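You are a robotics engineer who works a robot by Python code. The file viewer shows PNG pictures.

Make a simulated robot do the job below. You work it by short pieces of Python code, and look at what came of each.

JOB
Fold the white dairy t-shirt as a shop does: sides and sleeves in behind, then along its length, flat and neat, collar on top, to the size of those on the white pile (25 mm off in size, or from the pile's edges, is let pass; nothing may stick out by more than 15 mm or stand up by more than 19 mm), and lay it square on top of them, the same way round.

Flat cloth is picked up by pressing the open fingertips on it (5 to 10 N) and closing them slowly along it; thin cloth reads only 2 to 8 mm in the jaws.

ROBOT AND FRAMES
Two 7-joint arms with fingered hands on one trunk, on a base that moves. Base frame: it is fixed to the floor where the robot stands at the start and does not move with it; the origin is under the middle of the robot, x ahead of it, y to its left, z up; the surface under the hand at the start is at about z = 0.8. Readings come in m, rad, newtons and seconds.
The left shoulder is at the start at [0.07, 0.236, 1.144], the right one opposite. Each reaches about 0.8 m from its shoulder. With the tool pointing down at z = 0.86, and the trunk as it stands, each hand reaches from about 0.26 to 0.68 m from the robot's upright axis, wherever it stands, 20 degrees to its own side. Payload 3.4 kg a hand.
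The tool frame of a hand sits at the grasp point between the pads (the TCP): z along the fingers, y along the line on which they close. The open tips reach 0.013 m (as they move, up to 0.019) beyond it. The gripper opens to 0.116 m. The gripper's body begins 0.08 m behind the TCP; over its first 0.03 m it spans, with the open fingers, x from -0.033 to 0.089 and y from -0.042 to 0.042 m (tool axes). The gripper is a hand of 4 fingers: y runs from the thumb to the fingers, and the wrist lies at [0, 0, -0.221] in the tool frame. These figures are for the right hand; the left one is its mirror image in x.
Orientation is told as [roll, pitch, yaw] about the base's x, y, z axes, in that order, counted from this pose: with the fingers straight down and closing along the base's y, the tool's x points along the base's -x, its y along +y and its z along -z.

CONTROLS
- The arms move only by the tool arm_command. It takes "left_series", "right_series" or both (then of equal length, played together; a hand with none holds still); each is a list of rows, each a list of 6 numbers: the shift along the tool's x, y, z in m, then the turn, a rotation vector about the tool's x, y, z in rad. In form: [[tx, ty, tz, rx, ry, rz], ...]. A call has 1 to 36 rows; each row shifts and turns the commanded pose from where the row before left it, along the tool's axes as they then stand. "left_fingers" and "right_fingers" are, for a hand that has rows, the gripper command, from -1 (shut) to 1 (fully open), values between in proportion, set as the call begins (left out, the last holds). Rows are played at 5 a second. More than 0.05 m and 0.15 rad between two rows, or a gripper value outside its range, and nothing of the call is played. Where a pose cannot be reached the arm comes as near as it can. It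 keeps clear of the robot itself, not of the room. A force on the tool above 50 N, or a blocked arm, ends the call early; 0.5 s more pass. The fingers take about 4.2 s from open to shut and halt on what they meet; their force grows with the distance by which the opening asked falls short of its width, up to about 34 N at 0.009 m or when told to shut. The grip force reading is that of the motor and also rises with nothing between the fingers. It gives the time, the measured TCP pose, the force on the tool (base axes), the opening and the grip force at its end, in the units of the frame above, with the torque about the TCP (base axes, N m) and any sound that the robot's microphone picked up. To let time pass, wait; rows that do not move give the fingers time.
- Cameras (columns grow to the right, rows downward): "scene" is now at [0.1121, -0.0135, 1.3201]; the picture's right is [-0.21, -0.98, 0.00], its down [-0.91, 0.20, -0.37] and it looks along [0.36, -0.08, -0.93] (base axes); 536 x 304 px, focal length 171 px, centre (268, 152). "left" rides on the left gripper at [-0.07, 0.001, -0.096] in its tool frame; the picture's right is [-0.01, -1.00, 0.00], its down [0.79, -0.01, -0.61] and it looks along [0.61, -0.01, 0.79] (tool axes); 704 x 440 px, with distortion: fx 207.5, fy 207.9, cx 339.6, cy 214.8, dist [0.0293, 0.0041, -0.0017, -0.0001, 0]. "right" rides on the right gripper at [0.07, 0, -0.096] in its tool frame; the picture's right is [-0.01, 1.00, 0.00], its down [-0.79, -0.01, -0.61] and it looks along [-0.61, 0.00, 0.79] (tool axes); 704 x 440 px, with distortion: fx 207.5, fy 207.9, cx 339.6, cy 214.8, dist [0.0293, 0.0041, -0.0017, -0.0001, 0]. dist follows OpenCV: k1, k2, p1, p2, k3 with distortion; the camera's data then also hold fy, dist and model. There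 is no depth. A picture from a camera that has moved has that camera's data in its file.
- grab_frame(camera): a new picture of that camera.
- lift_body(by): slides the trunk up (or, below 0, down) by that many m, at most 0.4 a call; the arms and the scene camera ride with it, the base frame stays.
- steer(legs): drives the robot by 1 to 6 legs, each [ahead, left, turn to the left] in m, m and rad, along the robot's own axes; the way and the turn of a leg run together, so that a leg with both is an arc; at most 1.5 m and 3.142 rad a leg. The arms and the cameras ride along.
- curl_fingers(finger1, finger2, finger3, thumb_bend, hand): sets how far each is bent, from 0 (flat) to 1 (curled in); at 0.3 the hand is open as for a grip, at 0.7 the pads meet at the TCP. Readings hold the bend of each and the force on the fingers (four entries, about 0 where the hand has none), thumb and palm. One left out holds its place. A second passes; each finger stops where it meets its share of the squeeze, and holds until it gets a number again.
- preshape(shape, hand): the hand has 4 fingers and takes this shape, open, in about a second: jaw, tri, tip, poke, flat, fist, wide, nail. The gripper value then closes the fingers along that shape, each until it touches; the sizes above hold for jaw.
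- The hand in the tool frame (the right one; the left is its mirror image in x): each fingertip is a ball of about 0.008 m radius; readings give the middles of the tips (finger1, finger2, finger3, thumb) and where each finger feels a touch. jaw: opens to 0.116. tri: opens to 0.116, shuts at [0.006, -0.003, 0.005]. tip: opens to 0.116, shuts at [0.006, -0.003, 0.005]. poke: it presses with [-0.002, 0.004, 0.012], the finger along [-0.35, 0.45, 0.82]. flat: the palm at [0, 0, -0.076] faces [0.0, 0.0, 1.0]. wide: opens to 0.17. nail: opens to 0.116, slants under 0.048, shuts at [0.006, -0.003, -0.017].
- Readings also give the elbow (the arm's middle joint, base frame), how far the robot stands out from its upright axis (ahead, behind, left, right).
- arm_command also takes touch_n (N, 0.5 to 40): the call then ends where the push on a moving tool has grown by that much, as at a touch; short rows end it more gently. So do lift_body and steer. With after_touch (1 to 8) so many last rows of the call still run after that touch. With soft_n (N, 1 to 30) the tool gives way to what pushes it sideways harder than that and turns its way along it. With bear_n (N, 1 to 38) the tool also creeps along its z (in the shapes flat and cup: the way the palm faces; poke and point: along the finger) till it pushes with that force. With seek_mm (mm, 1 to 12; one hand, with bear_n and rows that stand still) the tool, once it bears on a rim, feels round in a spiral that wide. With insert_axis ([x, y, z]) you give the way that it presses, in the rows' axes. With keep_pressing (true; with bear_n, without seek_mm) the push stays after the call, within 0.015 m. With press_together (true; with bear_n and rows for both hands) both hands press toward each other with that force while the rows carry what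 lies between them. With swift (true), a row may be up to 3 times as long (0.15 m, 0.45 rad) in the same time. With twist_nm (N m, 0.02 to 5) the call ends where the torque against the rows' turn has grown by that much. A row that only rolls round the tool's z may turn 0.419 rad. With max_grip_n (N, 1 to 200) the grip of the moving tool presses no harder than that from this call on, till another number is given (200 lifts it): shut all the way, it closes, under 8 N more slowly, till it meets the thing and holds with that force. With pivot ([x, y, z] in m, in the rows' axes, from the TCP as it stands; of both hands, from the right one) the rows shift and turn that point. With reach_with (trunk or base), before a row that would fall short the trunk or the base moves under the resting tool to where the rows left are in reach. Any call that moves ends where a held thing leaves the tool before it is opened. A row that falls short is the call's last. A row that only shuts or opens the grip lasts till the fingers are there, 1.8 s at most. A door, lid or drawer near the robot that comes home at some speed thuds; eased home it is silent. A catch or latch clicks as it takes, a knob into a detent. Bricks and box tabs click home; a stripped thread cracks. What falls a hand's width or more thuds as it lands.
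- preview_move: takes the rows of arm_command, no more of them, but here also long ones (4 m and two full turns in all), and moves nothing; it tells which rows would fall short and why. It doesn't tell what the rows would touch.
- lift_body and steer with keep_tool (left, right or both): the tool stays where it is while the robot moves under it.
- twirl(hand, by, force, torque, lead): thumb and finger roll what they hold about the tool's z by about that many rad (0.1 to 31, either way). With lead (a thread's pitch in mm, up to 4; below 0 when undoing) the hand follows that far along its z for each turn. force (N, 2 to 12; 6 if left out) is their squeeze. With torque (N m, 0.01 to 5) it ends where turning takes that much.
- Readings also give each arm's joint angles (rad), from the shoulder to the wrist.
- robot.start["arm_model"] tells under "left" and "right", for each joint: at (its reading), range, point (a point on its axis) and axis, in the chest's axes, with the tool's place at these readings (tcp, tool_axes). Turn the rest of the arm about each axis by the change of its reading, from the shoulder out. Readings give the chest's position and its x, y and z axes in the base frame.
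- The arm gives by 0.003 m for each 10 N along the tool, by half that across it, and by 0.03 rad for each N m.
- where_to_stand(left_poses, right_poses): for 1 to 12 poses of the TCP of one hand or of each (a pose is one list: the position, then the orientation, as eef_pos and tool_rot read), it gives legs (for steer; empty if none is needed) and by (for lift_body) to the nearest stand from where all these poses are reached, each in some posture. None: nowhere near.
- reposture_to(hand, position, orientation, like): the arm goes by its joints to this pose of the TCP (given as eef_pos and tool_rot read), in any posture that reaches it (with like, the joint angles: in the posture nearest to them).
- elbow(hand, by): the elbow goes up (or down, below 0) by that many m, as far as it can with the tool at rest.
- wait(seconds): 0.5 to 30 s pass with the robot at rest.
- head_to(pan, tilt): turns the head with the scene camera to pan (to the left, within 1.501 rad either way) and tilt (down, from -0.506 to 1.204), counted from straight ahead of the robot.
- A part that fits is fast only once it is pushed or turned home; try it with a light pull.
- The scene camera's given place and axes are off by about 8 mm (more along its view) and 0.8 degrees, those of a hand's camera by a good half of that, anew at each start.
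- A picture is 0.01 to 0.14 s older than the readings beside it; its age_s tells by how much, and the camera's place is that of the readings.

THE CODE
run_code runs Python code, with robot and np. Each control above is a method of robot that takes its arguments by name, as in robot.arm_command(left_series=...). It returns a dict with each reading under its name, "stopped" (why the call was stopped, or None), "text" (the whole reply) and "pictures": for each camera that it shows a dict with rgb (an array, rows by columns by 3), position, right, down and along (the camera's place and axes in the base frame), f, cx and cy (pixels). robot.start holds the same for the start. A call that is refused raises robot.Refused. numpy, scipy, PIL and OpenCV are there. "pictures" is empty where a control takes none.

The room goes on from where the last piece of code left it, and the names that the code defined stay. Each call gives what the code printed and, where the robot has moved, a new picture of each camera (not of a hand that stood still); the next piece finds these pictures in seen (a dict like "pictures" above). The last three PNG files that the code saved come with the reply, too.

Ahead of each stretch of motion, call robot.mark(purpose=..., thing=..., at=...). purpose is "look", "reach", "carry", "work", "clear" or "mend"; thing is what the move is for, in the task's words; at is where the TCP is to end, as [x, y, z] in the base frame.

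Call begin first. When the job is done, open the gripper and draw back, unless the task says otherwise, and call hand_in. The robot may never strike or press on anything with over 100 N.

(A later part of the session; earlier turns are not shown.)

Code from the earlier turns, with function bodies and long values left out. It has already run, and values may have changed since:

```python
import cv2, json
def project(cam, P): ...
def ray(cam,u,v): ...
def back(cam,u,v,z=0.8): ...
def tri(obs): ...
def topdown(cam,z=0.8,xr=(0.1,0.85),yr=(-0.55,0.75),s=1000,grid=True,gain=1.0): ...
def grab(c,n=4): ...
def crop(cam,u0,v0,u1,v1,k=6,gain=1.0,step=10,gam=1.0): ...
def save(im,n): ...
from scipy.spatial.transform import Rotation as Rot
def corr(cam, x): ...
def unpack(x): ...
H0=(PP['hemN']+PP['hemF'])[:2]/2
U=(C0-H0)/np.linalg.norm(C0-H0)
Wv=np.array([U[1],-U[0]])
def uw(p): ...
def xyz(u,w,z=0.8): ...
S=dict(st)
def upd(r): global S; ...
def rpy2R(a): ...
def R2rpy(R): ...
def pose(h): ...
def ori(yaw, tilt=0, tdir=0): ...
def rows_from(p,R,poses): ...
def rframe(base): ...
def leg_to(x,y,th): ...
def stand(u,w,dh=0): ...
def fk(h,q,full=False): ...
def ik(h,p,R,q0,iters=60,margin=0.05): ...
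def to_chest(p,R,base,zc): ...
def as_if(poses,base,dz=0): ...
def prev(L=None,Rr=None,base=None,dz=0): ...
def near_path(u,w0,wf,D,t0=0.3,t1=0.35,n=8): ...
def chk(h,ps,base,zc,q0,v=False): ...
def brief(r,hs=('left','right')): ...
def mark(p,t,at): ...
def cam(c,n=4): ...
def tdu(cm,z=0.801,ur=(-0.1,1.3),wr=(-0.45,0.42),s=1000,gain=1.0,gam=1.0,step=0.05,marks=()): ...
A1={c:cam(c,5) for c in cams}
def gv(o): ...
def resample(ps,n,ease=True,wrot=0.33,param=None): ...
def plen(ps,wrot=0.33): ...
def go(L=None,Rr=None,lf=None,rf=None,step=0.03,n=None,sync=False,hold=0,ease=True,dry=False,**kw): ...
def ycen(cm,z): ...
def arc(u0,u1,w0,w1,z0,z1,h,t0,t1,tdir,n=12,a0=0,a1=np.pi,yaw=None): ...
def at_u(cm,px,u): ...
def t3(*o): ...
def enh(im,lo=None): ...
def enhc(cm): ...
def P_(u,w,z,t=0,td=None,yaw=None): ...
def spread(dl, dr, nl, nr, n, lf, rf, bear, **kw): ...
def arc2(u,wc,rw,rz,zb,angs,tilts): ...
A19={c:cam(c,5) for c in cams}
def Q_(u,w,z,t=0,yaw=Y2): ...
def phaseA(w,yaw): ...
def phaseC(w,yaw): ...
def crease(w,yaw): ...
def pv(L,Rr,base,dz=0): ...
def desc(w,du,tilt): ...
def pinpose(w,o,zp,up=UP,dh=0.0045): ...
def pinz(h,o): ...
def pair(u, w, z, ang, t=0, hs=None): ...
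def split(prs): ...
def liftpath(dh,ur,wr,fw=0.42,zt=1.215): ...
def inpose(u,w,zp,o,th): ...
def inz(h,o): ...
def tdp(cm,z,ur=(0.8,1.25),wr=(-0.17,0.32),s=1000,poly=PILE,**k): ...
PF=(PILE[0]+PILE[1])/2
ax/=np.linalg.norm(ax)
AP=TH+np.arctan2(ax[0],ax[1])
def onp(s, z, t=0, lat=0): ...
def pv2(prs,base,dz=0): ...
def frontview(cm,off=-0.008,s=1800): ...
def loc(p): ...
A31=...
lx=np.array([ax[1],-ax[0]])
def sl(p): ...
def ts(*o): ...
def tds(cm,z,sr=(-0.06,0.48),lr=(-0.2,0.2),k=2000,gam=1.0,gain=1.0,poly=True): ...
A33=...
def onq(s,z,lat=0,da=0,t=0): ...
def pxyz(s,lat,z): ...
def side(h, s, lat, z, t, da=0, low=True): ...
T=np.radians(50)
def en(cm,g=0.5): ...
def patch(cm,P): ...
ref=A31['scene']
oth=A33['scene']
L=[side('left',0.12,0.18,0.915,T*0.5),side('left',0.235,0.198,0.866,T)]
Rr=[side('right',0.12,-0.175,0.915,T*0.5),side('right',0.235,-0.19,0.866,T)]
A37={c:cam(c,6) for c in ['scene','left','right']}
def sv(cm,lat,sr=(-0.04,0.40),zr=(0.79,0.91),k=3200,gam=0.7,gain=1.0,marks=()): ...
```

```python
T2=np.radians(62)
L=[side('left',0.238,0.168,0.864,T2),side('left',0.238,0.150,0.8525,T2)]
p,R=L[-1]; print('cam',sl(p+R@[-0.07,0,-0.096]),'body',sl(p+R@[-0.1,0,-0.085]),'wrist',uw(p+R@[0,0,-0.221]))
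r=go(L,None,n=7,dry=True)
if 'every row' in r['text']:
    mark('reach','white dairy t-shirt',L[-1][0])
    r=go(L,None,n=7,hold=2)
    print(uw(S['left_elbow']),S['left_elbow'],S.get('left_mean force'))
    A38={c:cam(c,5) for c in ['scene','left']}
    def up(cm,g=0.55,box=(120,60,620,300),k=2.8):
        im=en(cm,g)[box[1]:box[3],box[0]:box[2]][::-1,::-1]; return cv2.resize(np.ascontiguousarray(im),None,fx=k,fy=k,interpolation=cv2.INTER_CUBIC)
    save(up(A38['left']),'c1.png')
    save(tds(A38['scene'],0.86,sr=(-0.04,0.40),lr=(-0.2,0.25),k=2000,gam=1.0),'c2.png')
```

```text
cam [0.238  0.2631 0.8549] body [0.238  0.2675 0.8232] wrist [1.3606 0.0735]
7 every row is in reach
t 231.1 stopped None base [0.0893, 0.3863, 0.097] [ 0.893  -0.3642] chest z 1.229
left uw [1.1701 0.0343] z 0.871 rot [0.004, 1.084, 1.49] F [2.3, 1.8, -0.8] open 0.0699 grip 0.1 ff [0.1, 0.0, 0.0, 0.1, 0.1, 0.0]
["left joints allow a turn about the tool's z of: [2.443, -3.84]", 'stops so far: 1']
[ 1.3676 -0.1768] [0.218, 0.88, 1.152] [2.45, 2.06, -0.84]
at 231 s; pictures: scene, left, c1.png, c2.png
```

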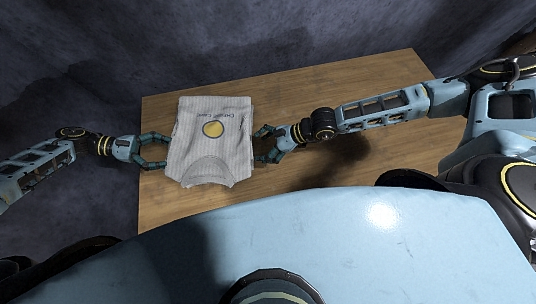

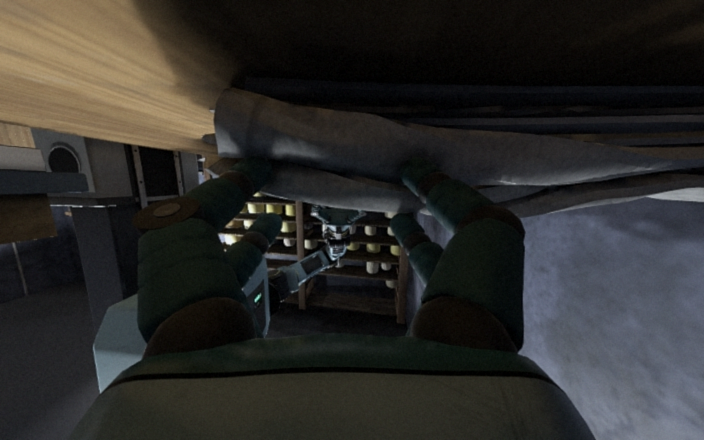

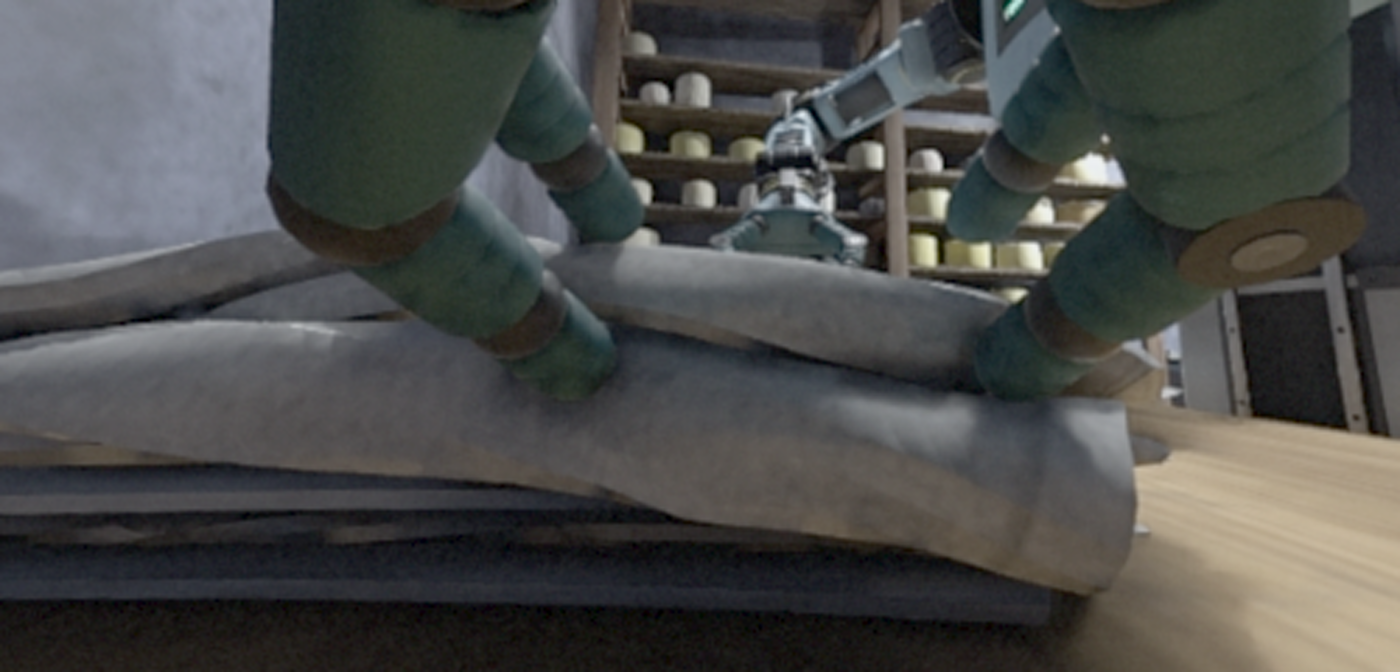

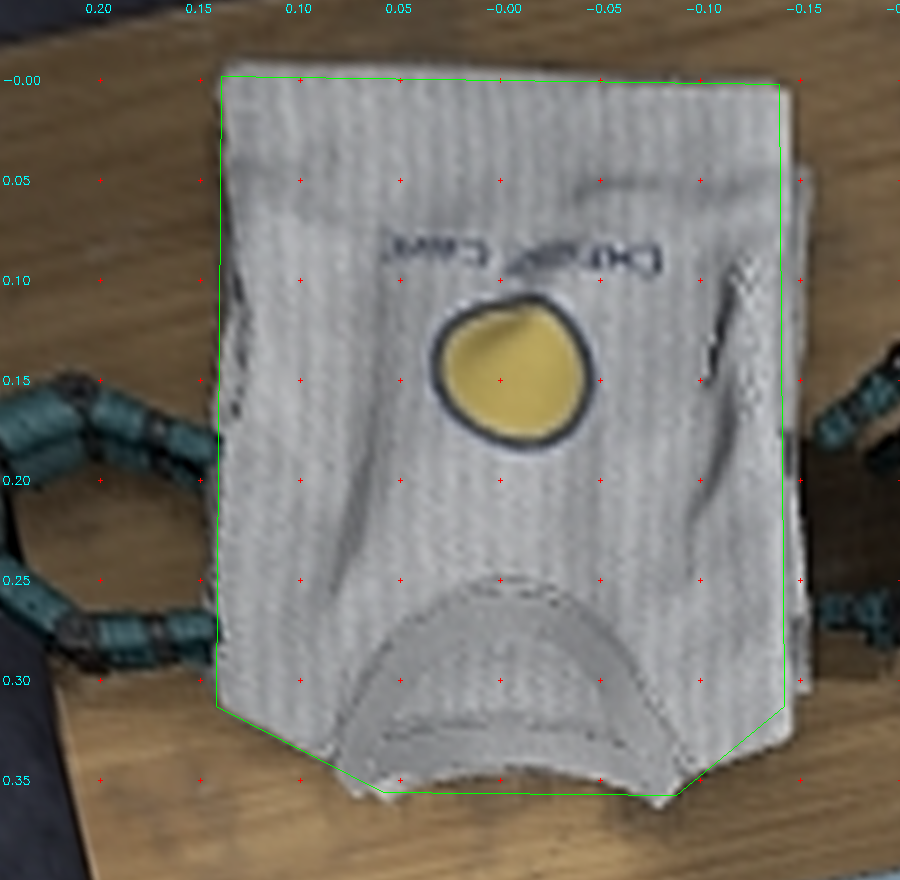

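```python
LX3=np.r_[(xyz(*(PF+lx))-xyz(*PF))[:2],0]; SX3=np.r_[(xyz(*(PF-ax))-xyz(*PF))[:2],0]
def side2(h,s,lat,z,t,rho=0,da=0):
    sg=1 if h=='left' else -1
    R=ori(AP+da+np.pi/2,t,AP+da-sg*np.pi/2)
    axr=np.cross(SX3,[0,0,-1.])     # turns +s downward
    R=Rot.from_rotvec(axr*rho).as_matrix()@R
    return pxyz(s,lat,z)-R@np.array([-sg*0.019,0,0.005]),R
def tips(h):
    p,R=pose(h); return np.array([sl(p+R@np.array(t)) for t in S[h+'_fingertips']])
print(tips('left'))
ro=np.radians(4.5)
L=[side2('left',0.238,0.149,0.8495,T2,ro),side2('left',0.238,0.143,0.8515,T2,ro),side2('left',0.238,0.137,0.857,T2,ro*0.6),side2('left',0.238,0.128,0.8585,T2,ro*0.3)]
for p,R in L: print([sl(p+R@np.array(t)) for t in np.array(S['left_fingertips'])[[0,3]]])
mark('work','white dairy t-shirt',L[-1][0])
r=go(L,None,n=9,hold=2,ease=False); print(S.get('left_mean force')); print(tips('left'))
A39={c:cam(c,5) for c in ['scene','left','right']}
save(up(A39['left']),'c1.png')
save(tds(A39['scene'],0.86,sr=(-0.04,0.40),lr=(-0.2,0.25),k=2000,gam=1.0),'c2.png')
```

```text
[[0.2812 0.1511 0.852 ]
 [0.2809 0.1335 0.886 ]
 [0.1945 0.1325 0.8851]
 [0.1954 0.1504 0.8521]]
[array([0.2811, 0.1493, 0.8462]), array([0.1956, 0.1489, 0.8531])]
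[array([0.2811, 0.1433, 0.8482]), array([0.1956, 0.1429, 0.8551])]
[array([0.2812, 0.1373, 0.855 ]), array([0.1955, 0.1369, 0.8593])]
[array([0.2812, 0.1283, 0.8575]), array([0.1954, 0.1279, 0.8598])]
t 233.4 stopped None base [0.0893, 0.3863, 0.097] [ 0.893  -0.3642] chest z 1.229
left uw [1.1472 0.0299] z 0.8777 rot [-0.056, 1.077, 1.438] F [2.7, 1.9, -1.0] open 0.0701 grip 0.2 ff [0.0, 0.0, 0.0, 0.1, 0.0, 0.0]
["left joints allow a turn about the tool's z of: [2.443, -3.665]", 'stops so far: 1']
[2.53, 1.82, -1.2]
[[0.2804 0.1278 0.8575]
 [0.281  0.11   0.8914]
 [0.1946 0.1091 0.893 ]
 [0.1946 0.1272 0.86  ]]
at 234 s; pictures: scene, left, c1.png, c2.png
```

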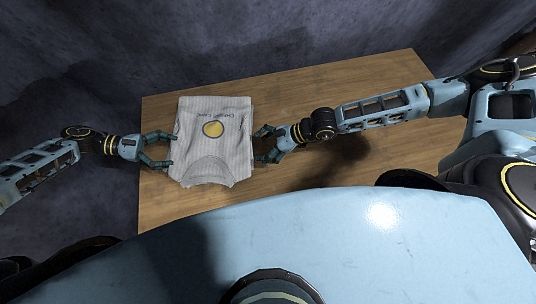

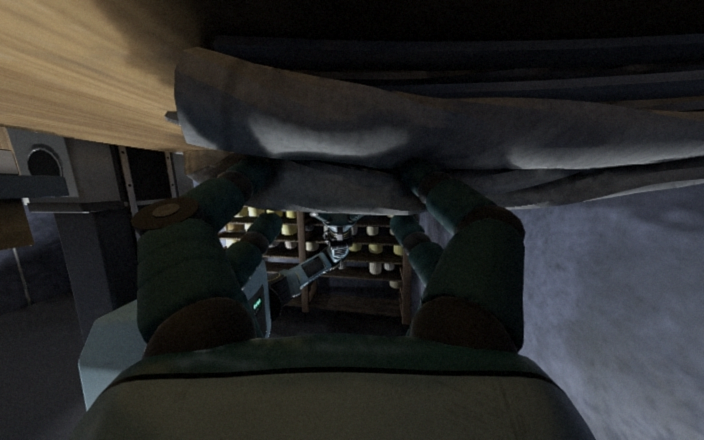

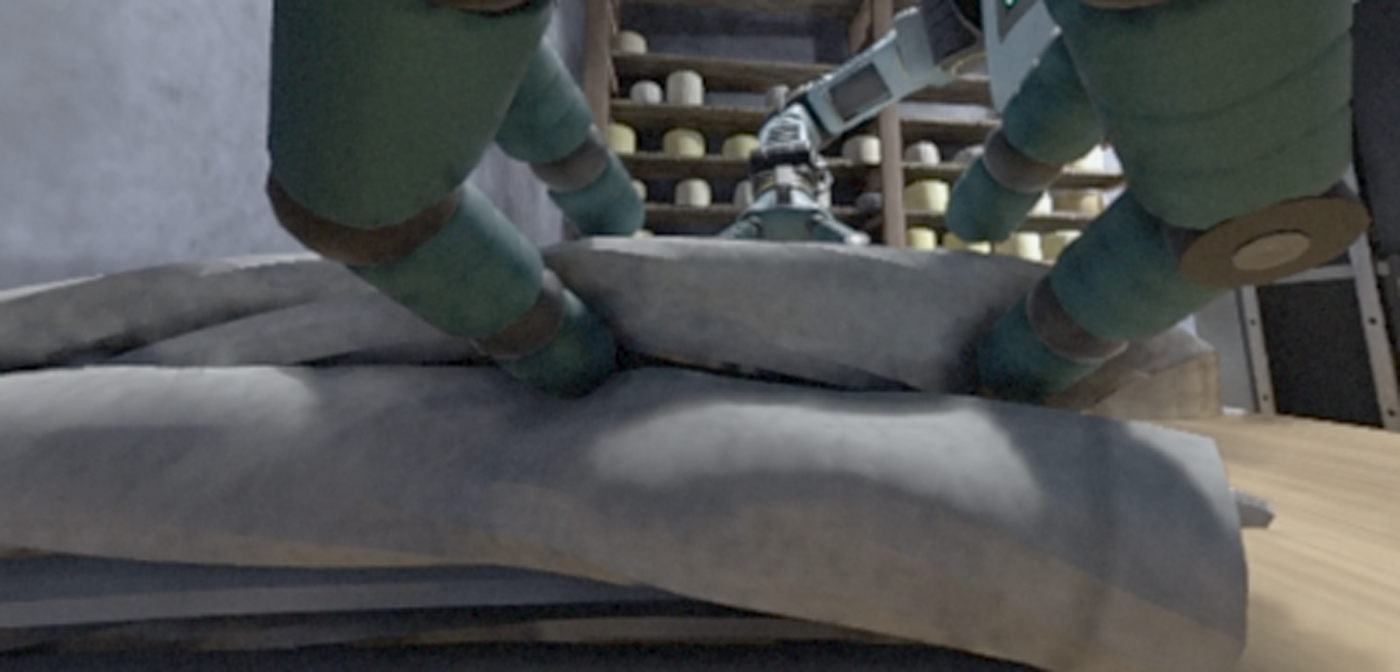

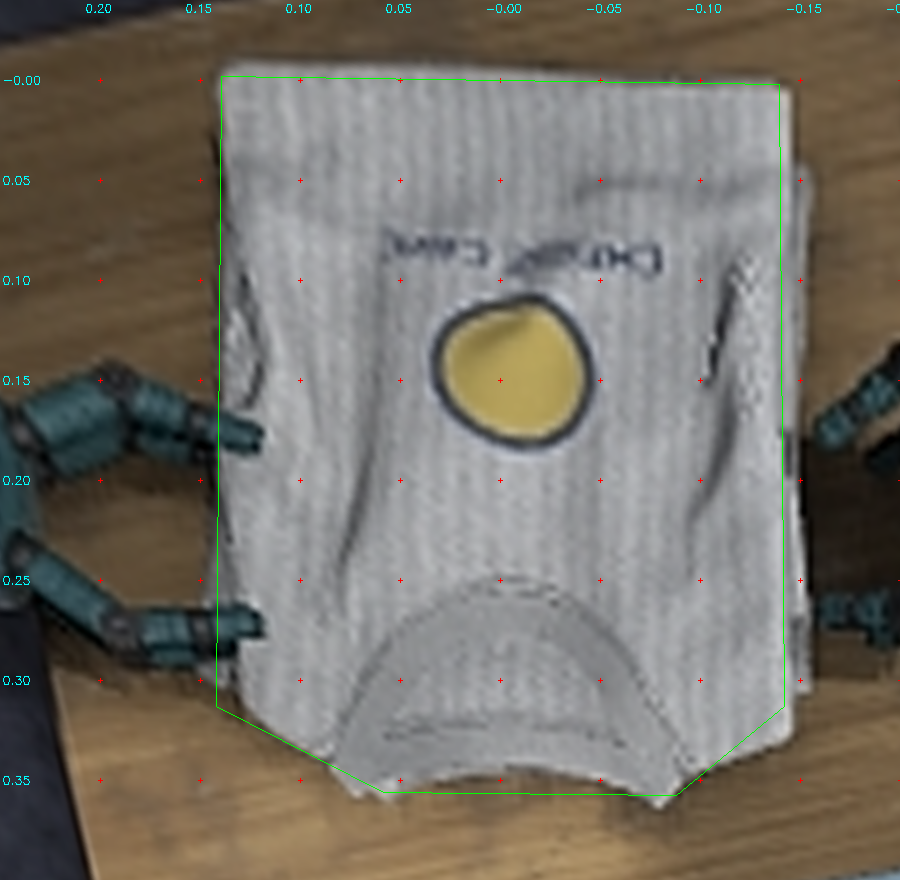

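```python
F0=np.array(S['left_mean force'])
L=[side2('left',0.238,0.126,0.852,T2,0)]
mark('work','white dairy t-shirt',L[-1][0])
r=go(L,None,n=4,hold=2,ease=False,touch_n=3); print(np.array(S.get('left_mean force'))-F0); print(tips('left'))
```

```text
t 235.1 stopped None base [0.0893, 0.3863, 0.097] [ 0.893  -0.3642] chest z 1.229
left uw [1.1459 0.0289] z 0.8713 rot [-0.003, 1.082, 1.485] F [2.9, 2.3, 0.1] open 0.0706 grip 0.2 ff [0.0, 0.0, 0.1, 0.1, 0.1, 0.0]
["left joints allow a turn about the tool's z of: [2.618, -3.665]", 'stops so far: 1']
[0.24 0.37 1.  ]
[[0.2815 0.1262 0.8522]
 [0.2813 0.1086 0.8862]
 [0.1949 0.1077 0.8856]
 [0.1955 0.1252 0.853 ]]
at 235 s; pictures: scene, left
```

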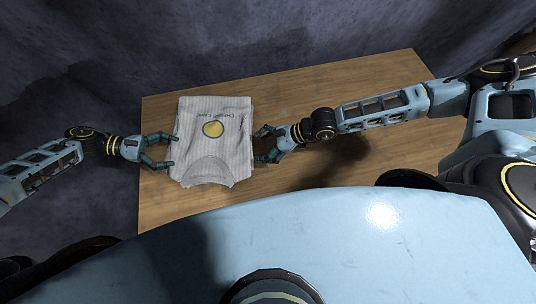

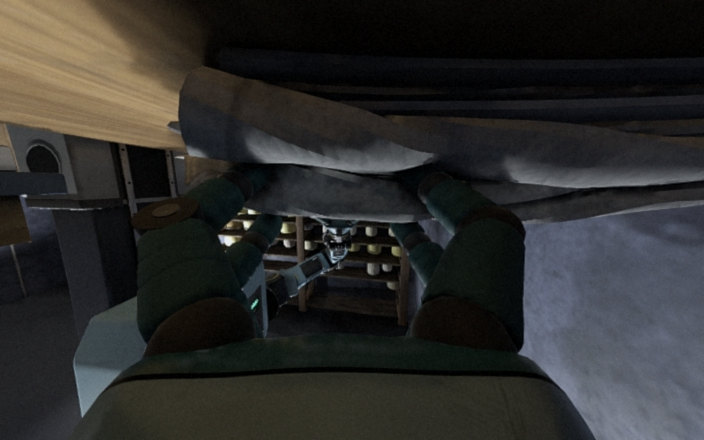

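```python
ro=np.radians(1.2)
L=[side2('left',0.238,0.123,0.8508,T2,ro),side2('left',0.238,0.096,0.8512,T2,ro)]
mark('work','white dairy t-shirt',L[-1][0])
r=go(L,None,n=8,hold=2,ease=False,touch_n=10); print(np.array(S.get('left_mean force'))-F0); print(tips('left'))
A40={c:cam(c,5) for c in ['scene','left','right']}
save(up(A40['left'],box=(60,0,680,300),k=2.3),'c1.png')
save(tds(A40['scene'],0.85,sr=(-0.04,0.40),lr=(-0.2,0.25),k=2000,gam=1.0),'c2.png')
save(np.vstack([sv(A37['right'],-0.14),sv(A40['right'],-0.14)]),'c3.png')
```

```text
t 237.4 stopped None base [0.0893, 0.3863, 0.097] [ 0.893  -0.3642] chest z 1.229
left uw [1.1166 0.0232] z 0.8703 rot [-0.044, 1.082, 1.452] F [2.7, 2.1, -1.2] open 0.0703 grip 0.1 ff [0.0, 0.1, 0.1, 0.0, 0.0, 0.1]
["left joints allow a turn about the tool's z of: [2.618, -3.665]", 'stops so far: 1']
[0.22 0.32 0.12]
[[0.2809 0.0962 0.8503]
 [0.2813 0.0786 0.8843]
 [0.1949 0.078  0.8854]
 [0.195  0.0954 0.8529]]
at 239 s; pictures: scene, left, c1.png, c2.png, c3.png
```

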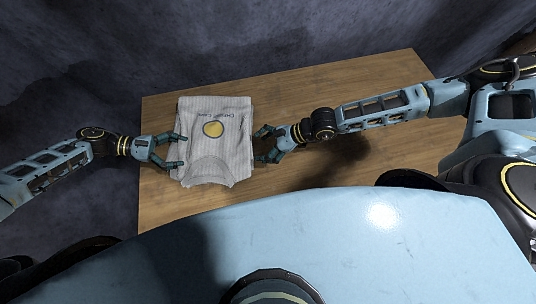

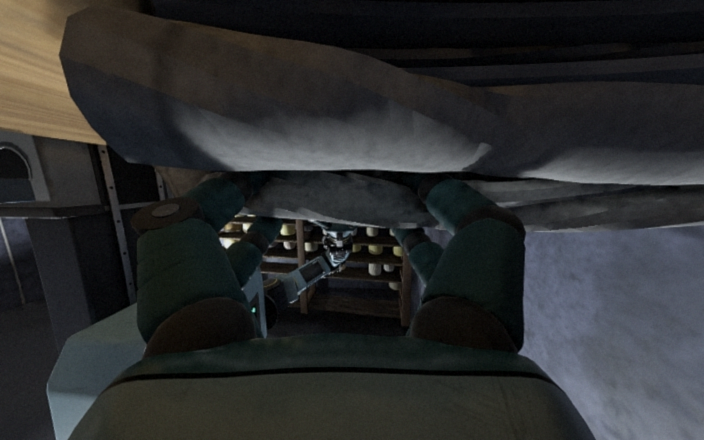

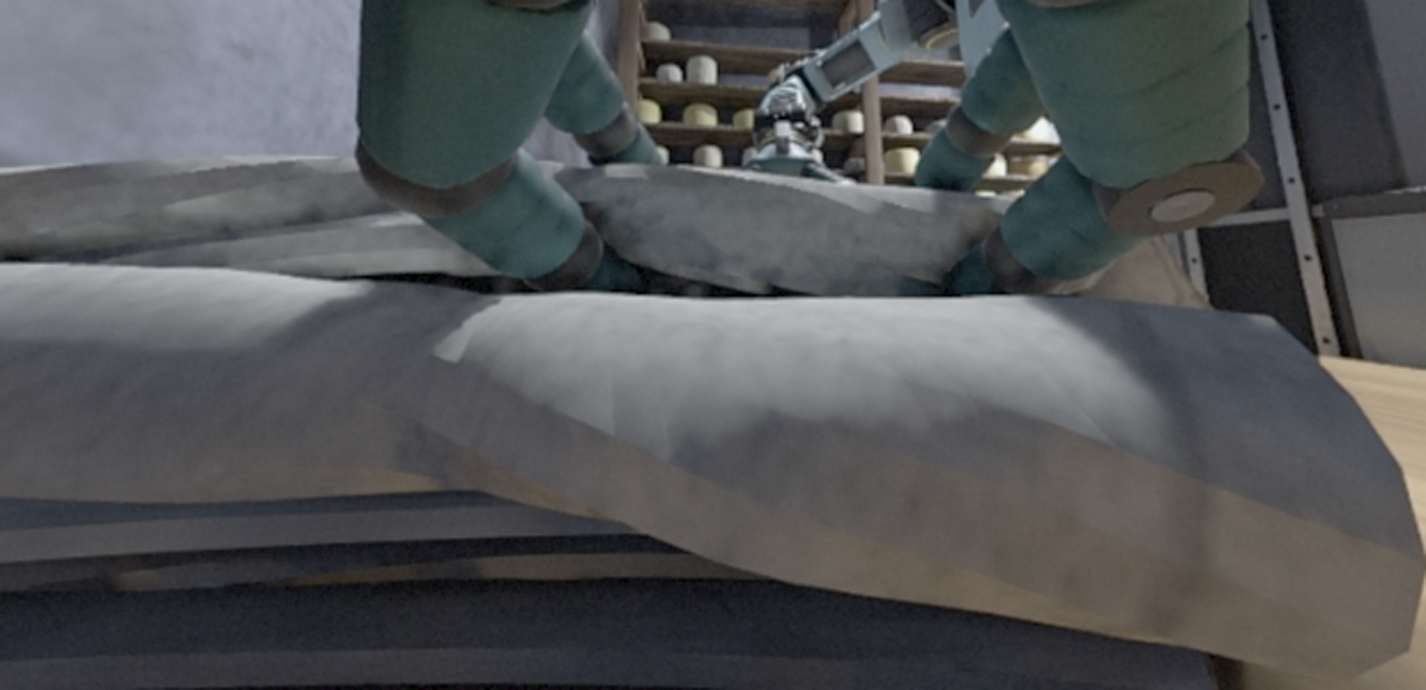

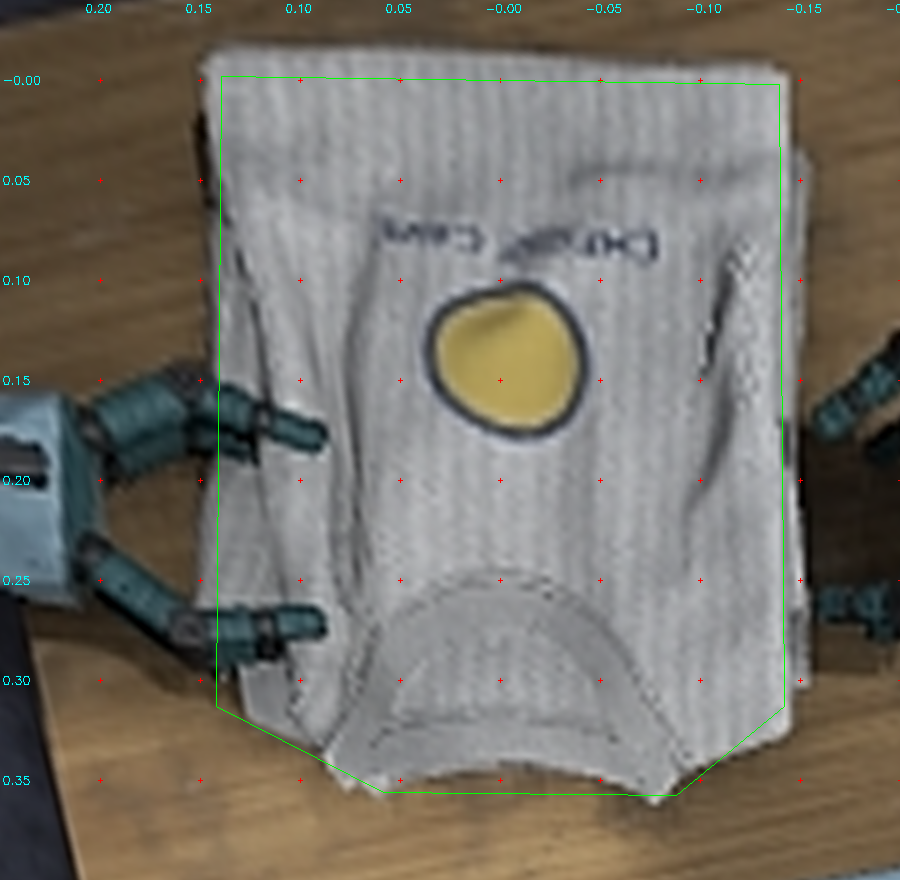

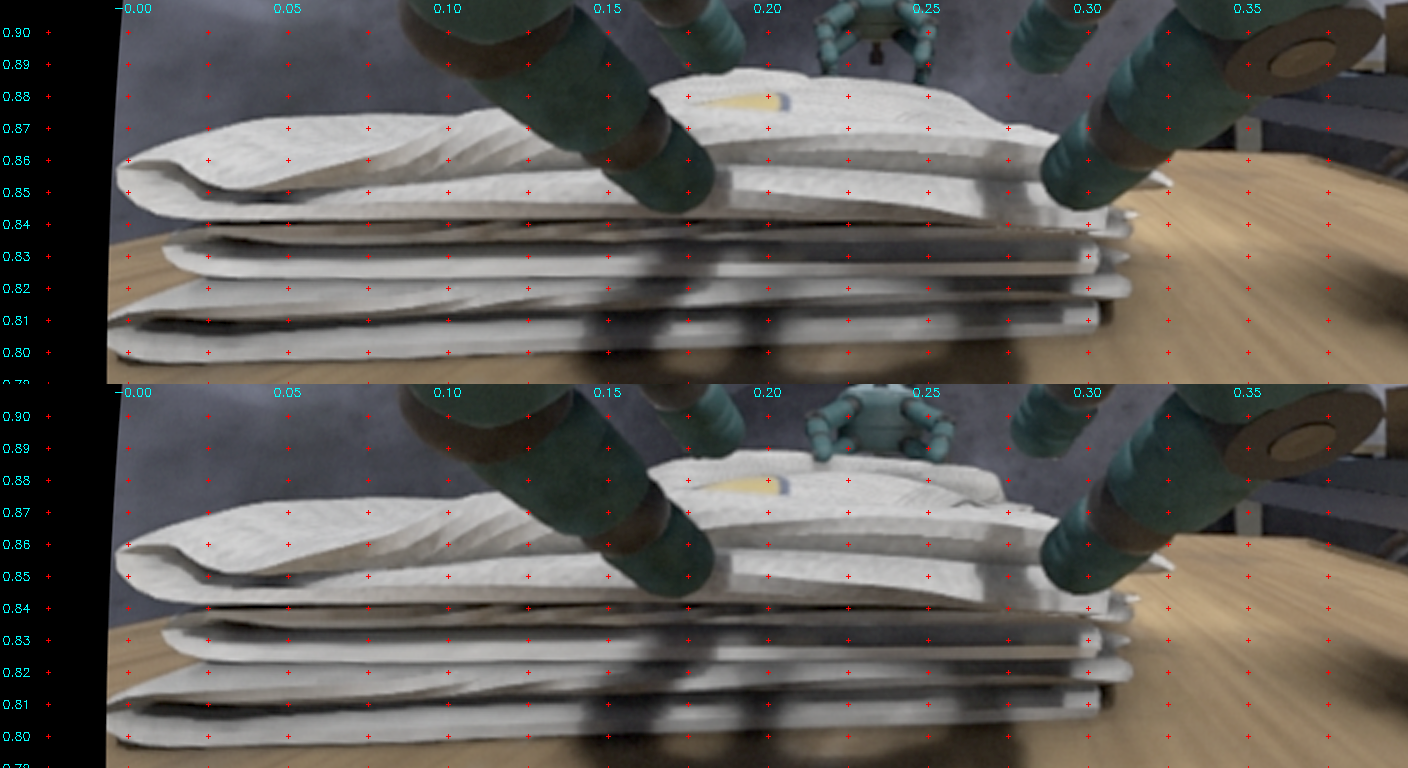

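```python
print(sl(A40['left']['position']))
save(np.vstack([sv(A38['left'],0.158,sr=(0.08,0.36),zr=(0.81,0.885),k=4500,gam=0.5),sv(A39['left'],0.155,sr=(0.08,0.36),zr=(0.81,0.885),k=4500,gam=0.5),sv(A40['left'],0.152,sr=(0.08,0.36),zr=(0.81,0.885),k=4500,gam=0.5)]),'c1.png')
A40s=cam('scene',12)
save(np.hstack([crop(A37['scene'],150,125,215,200,k=10),crop(A40s,150,125,215,200,k=10)]),'c2.png')
save(cv2.resize(en(A40['left'],0.45)[::-1,::-1][180:440,380:704].copy(),None,fx=4,fy=4,interpolation=cv2.INTER_CUBIC),'c3.png')
```

```text
[0.2374 0.2079 0.854 ]
at 241 s; pictures: c1.png, c2.png, c3.png
```

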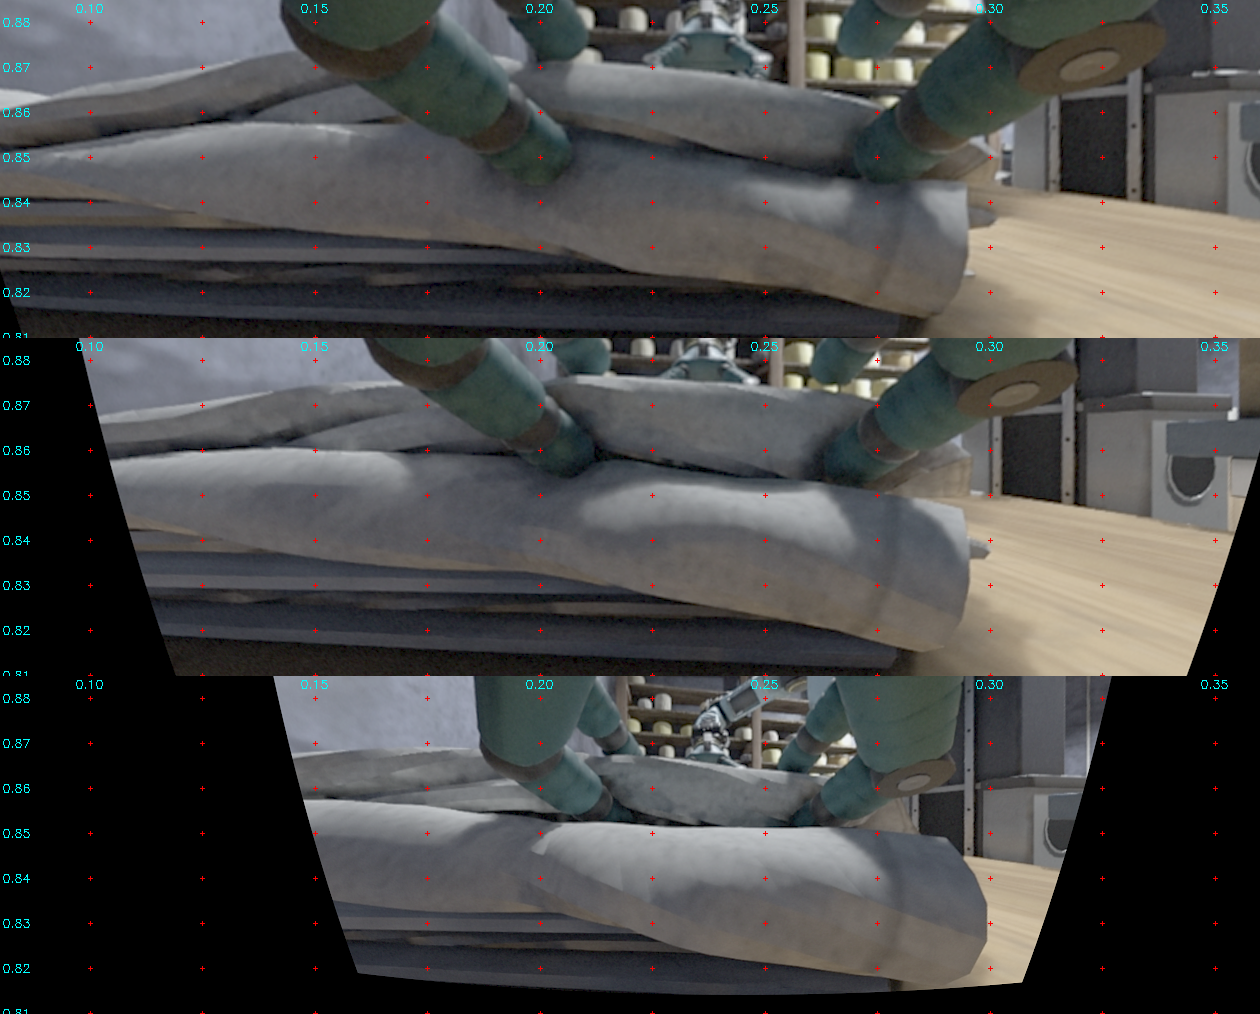

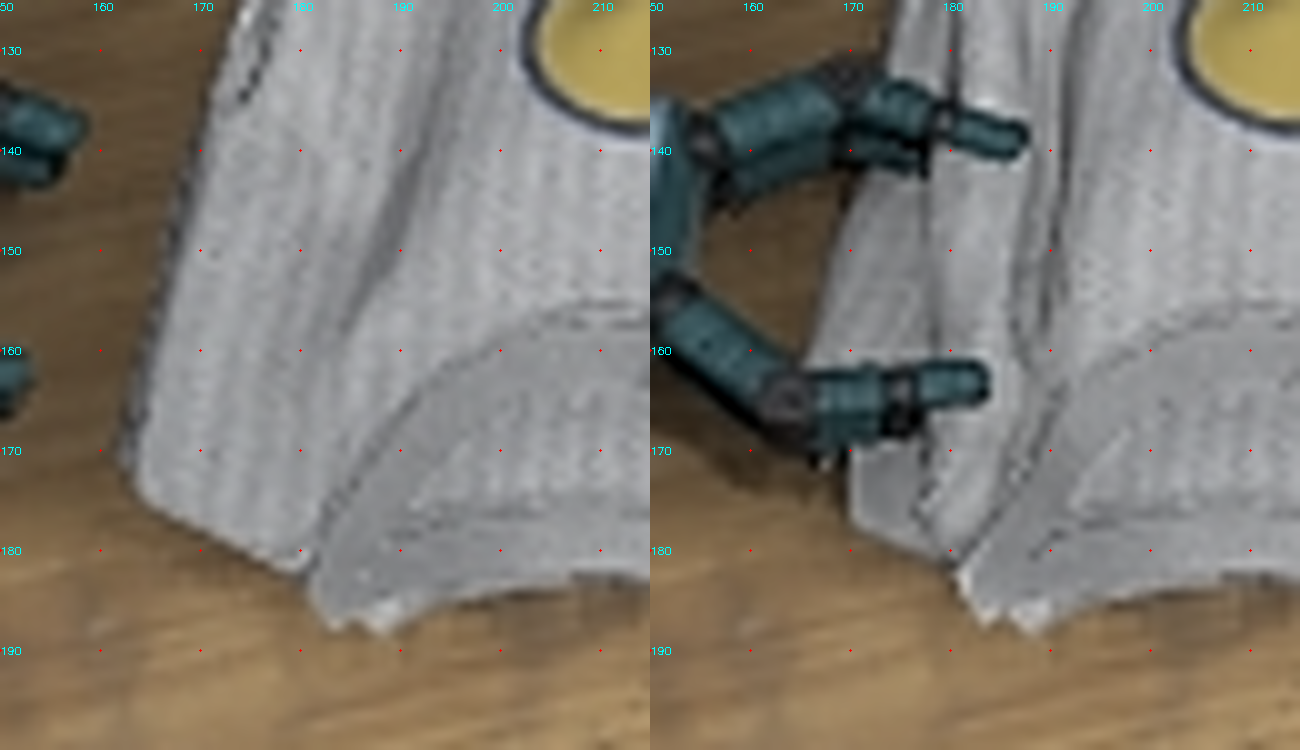

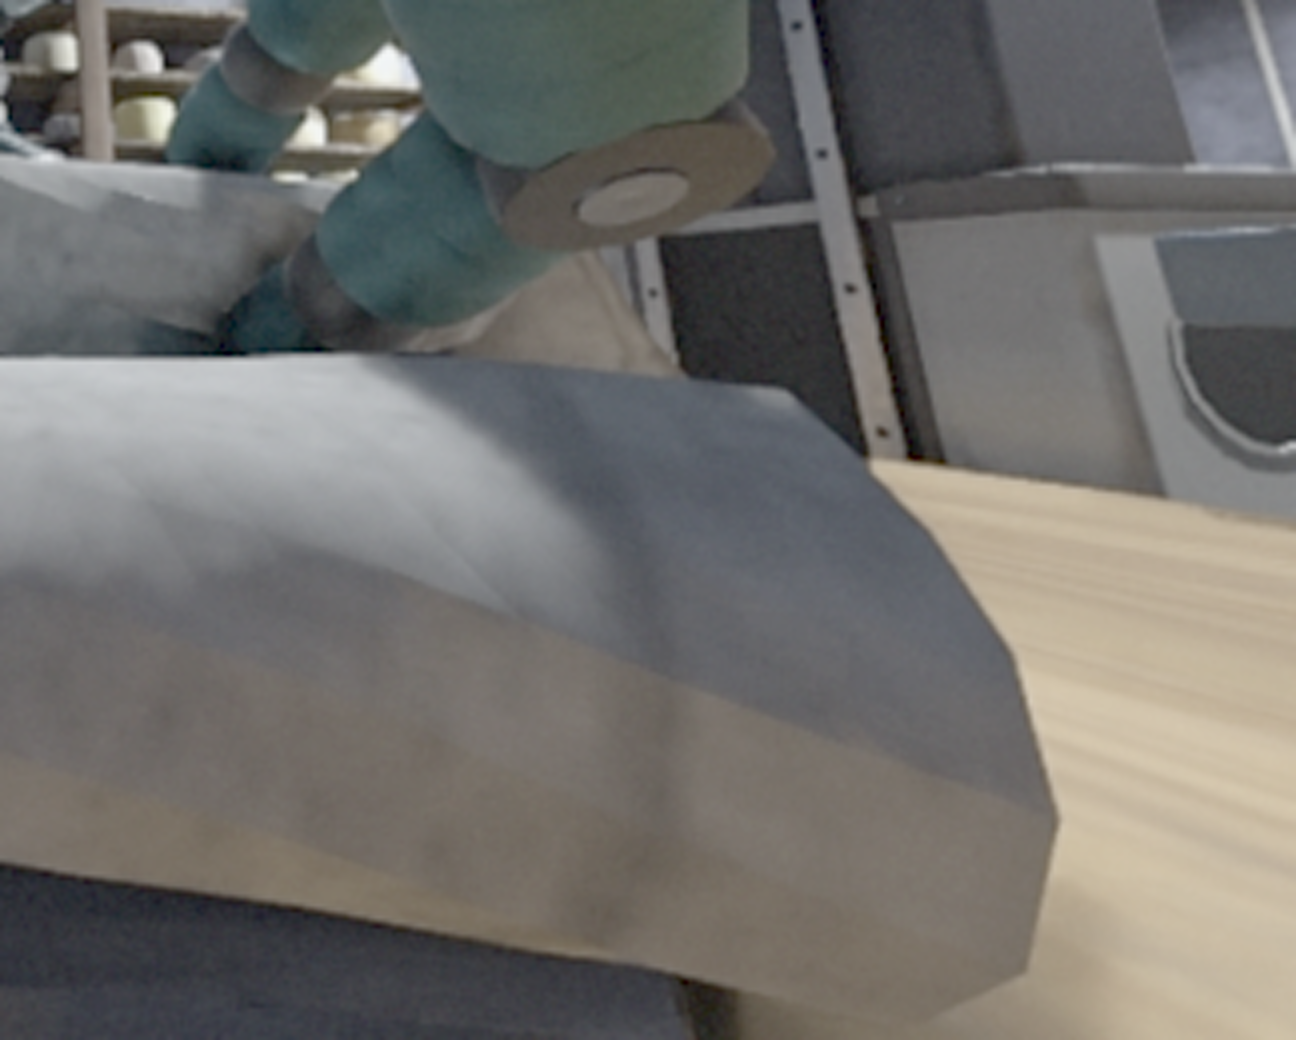

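```python
A40s=cam('scene',24)
im=tds(A40s,0.847,sr=(0.02,0.38),lr=(0.02,0.22),k=3200,poly=True)
g=tds(A40s,0.847,sr=(0.02,0.38),lr=(0.02,0.22),k=3200,poly=False).astype(float)
g=np.clip((g-100)*2.8,0,255).astype(np.uint8)
save(np.hstack([im,g]),'c1.png')
print(tips('left'))
```

```text
[[0.2809 0.0962 0.8503]
 [0.2813 0.0786 0.8843]
 [0.1949 0.078  0.8854]
 [0.195  0.0954 0.8529]]
at 241 s; pictures: c1.png
```

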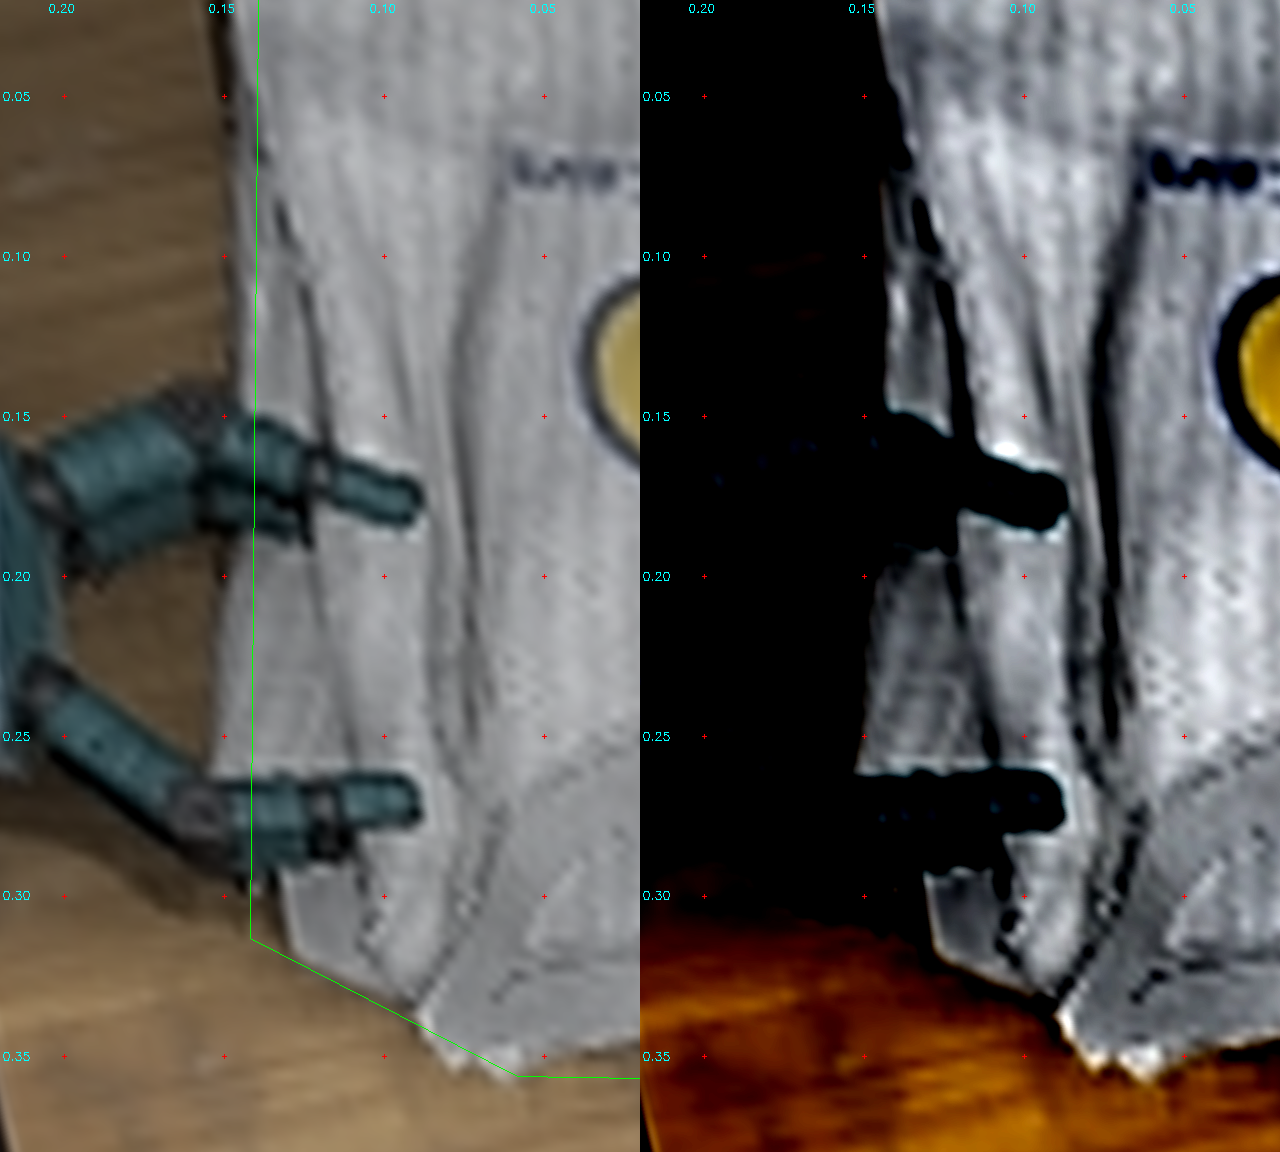

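```python
save(tdu(A1['scene'],z=0.803,ur=(-0.1,0.8),wr=(-0.40,0.42),s=1100),'c1.png')
save(tdu(A19['scene'],z=0.808,ur=(-0.1,0.8),wr=(-0.40,0.1),s=1500),'c2.png')
```

```text
at 241 s; pictures: c1.png, c2.png
```

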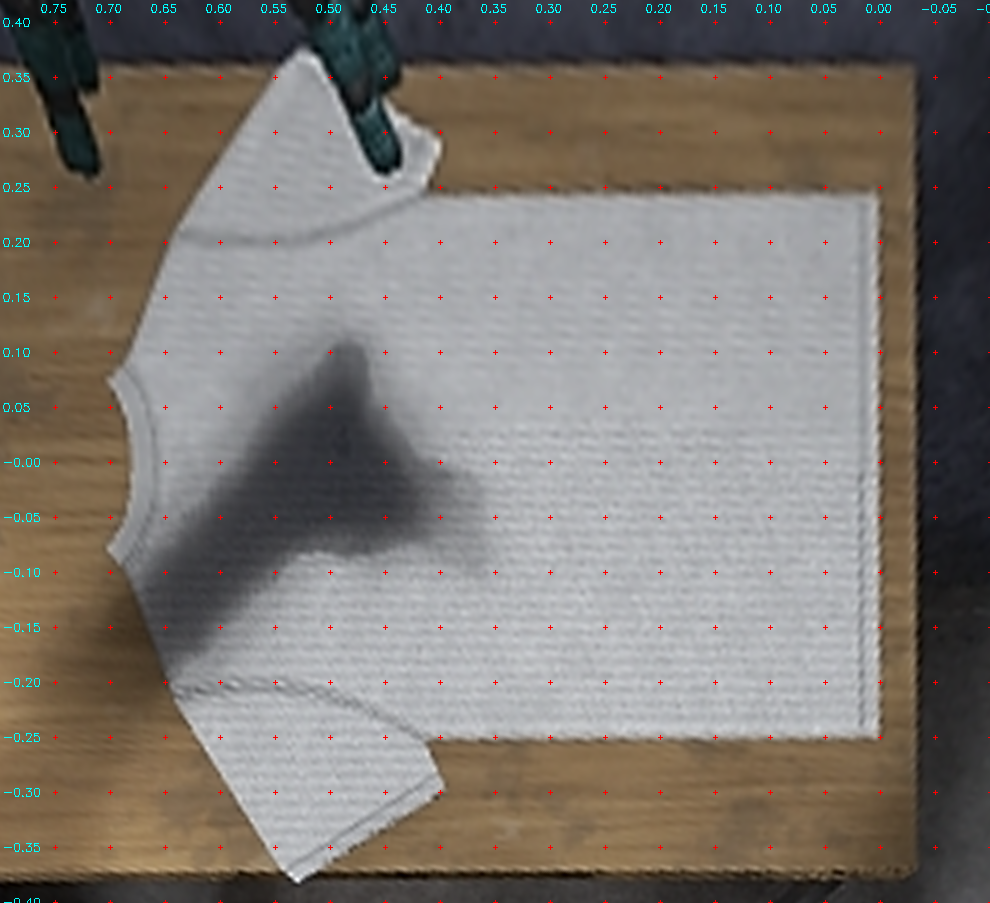

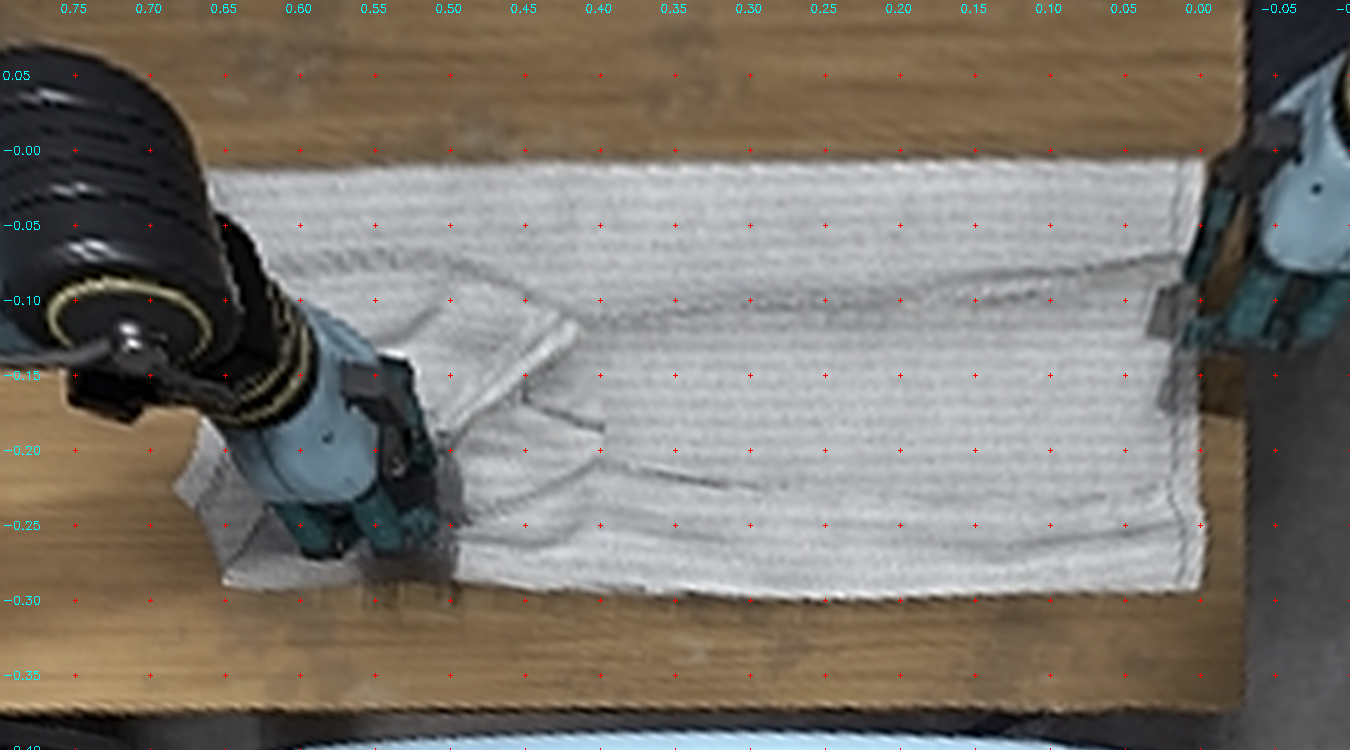

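```python
ro=np.radians(1.2)
L=[side2('left',0.236,0.100,0.861,T2,ro),side2('left',0.236,0.128,0.863,T2,ro),side2('left',0.236,0.133,0.858,T2,ro),side2('left',0.236,0.130,0.8495,T2,ro)]
mark('work','white dairy t-shirt',L[-1][0])
r=go(L,None,n=9,hold=2,ease=False); print(np.array(S.get('left_mean force'))-F0); print(tips('left'))
B41={c:cam(c,4) for c in ['scene','left']}
save(up(B41['left'],box=(60,0,680,300),k=2.3),'c1.png')
save(tds(B41['scene'],0.85,sr=(-0.04,0.40),lr=(-0.2,0.25),k=2000,gam=1.0),'c2.png')
```

```text
t 243.2 stopped None base [0.0893, 0.3863, 0.097] [ 0.893  -0.3642] chest z 1.2291
left uw [1.1502 0.0313] z 0.8693 rot [-0.051, 1.082, 1.445] F [2.4, 3.2, 2.3] open 0.0706 grip 0.1 ff [0.1, 0.0, 0.0, 0.0, 0.1, 0.0]
["left joints allow a turn about the tool's z of: [2.443, -3.84]", 'stops so far: 1']
[-0.15  1.    2.65]
[[0.2797 0.1309 0.8492]
 [0.2802 0.1133 0.8832]
 [0.1938 0.1126 0.8845]
 [0.1937 0.13   0.852 ]]
at 243 s; pictures: scene, left, c1.png, c2.png
```

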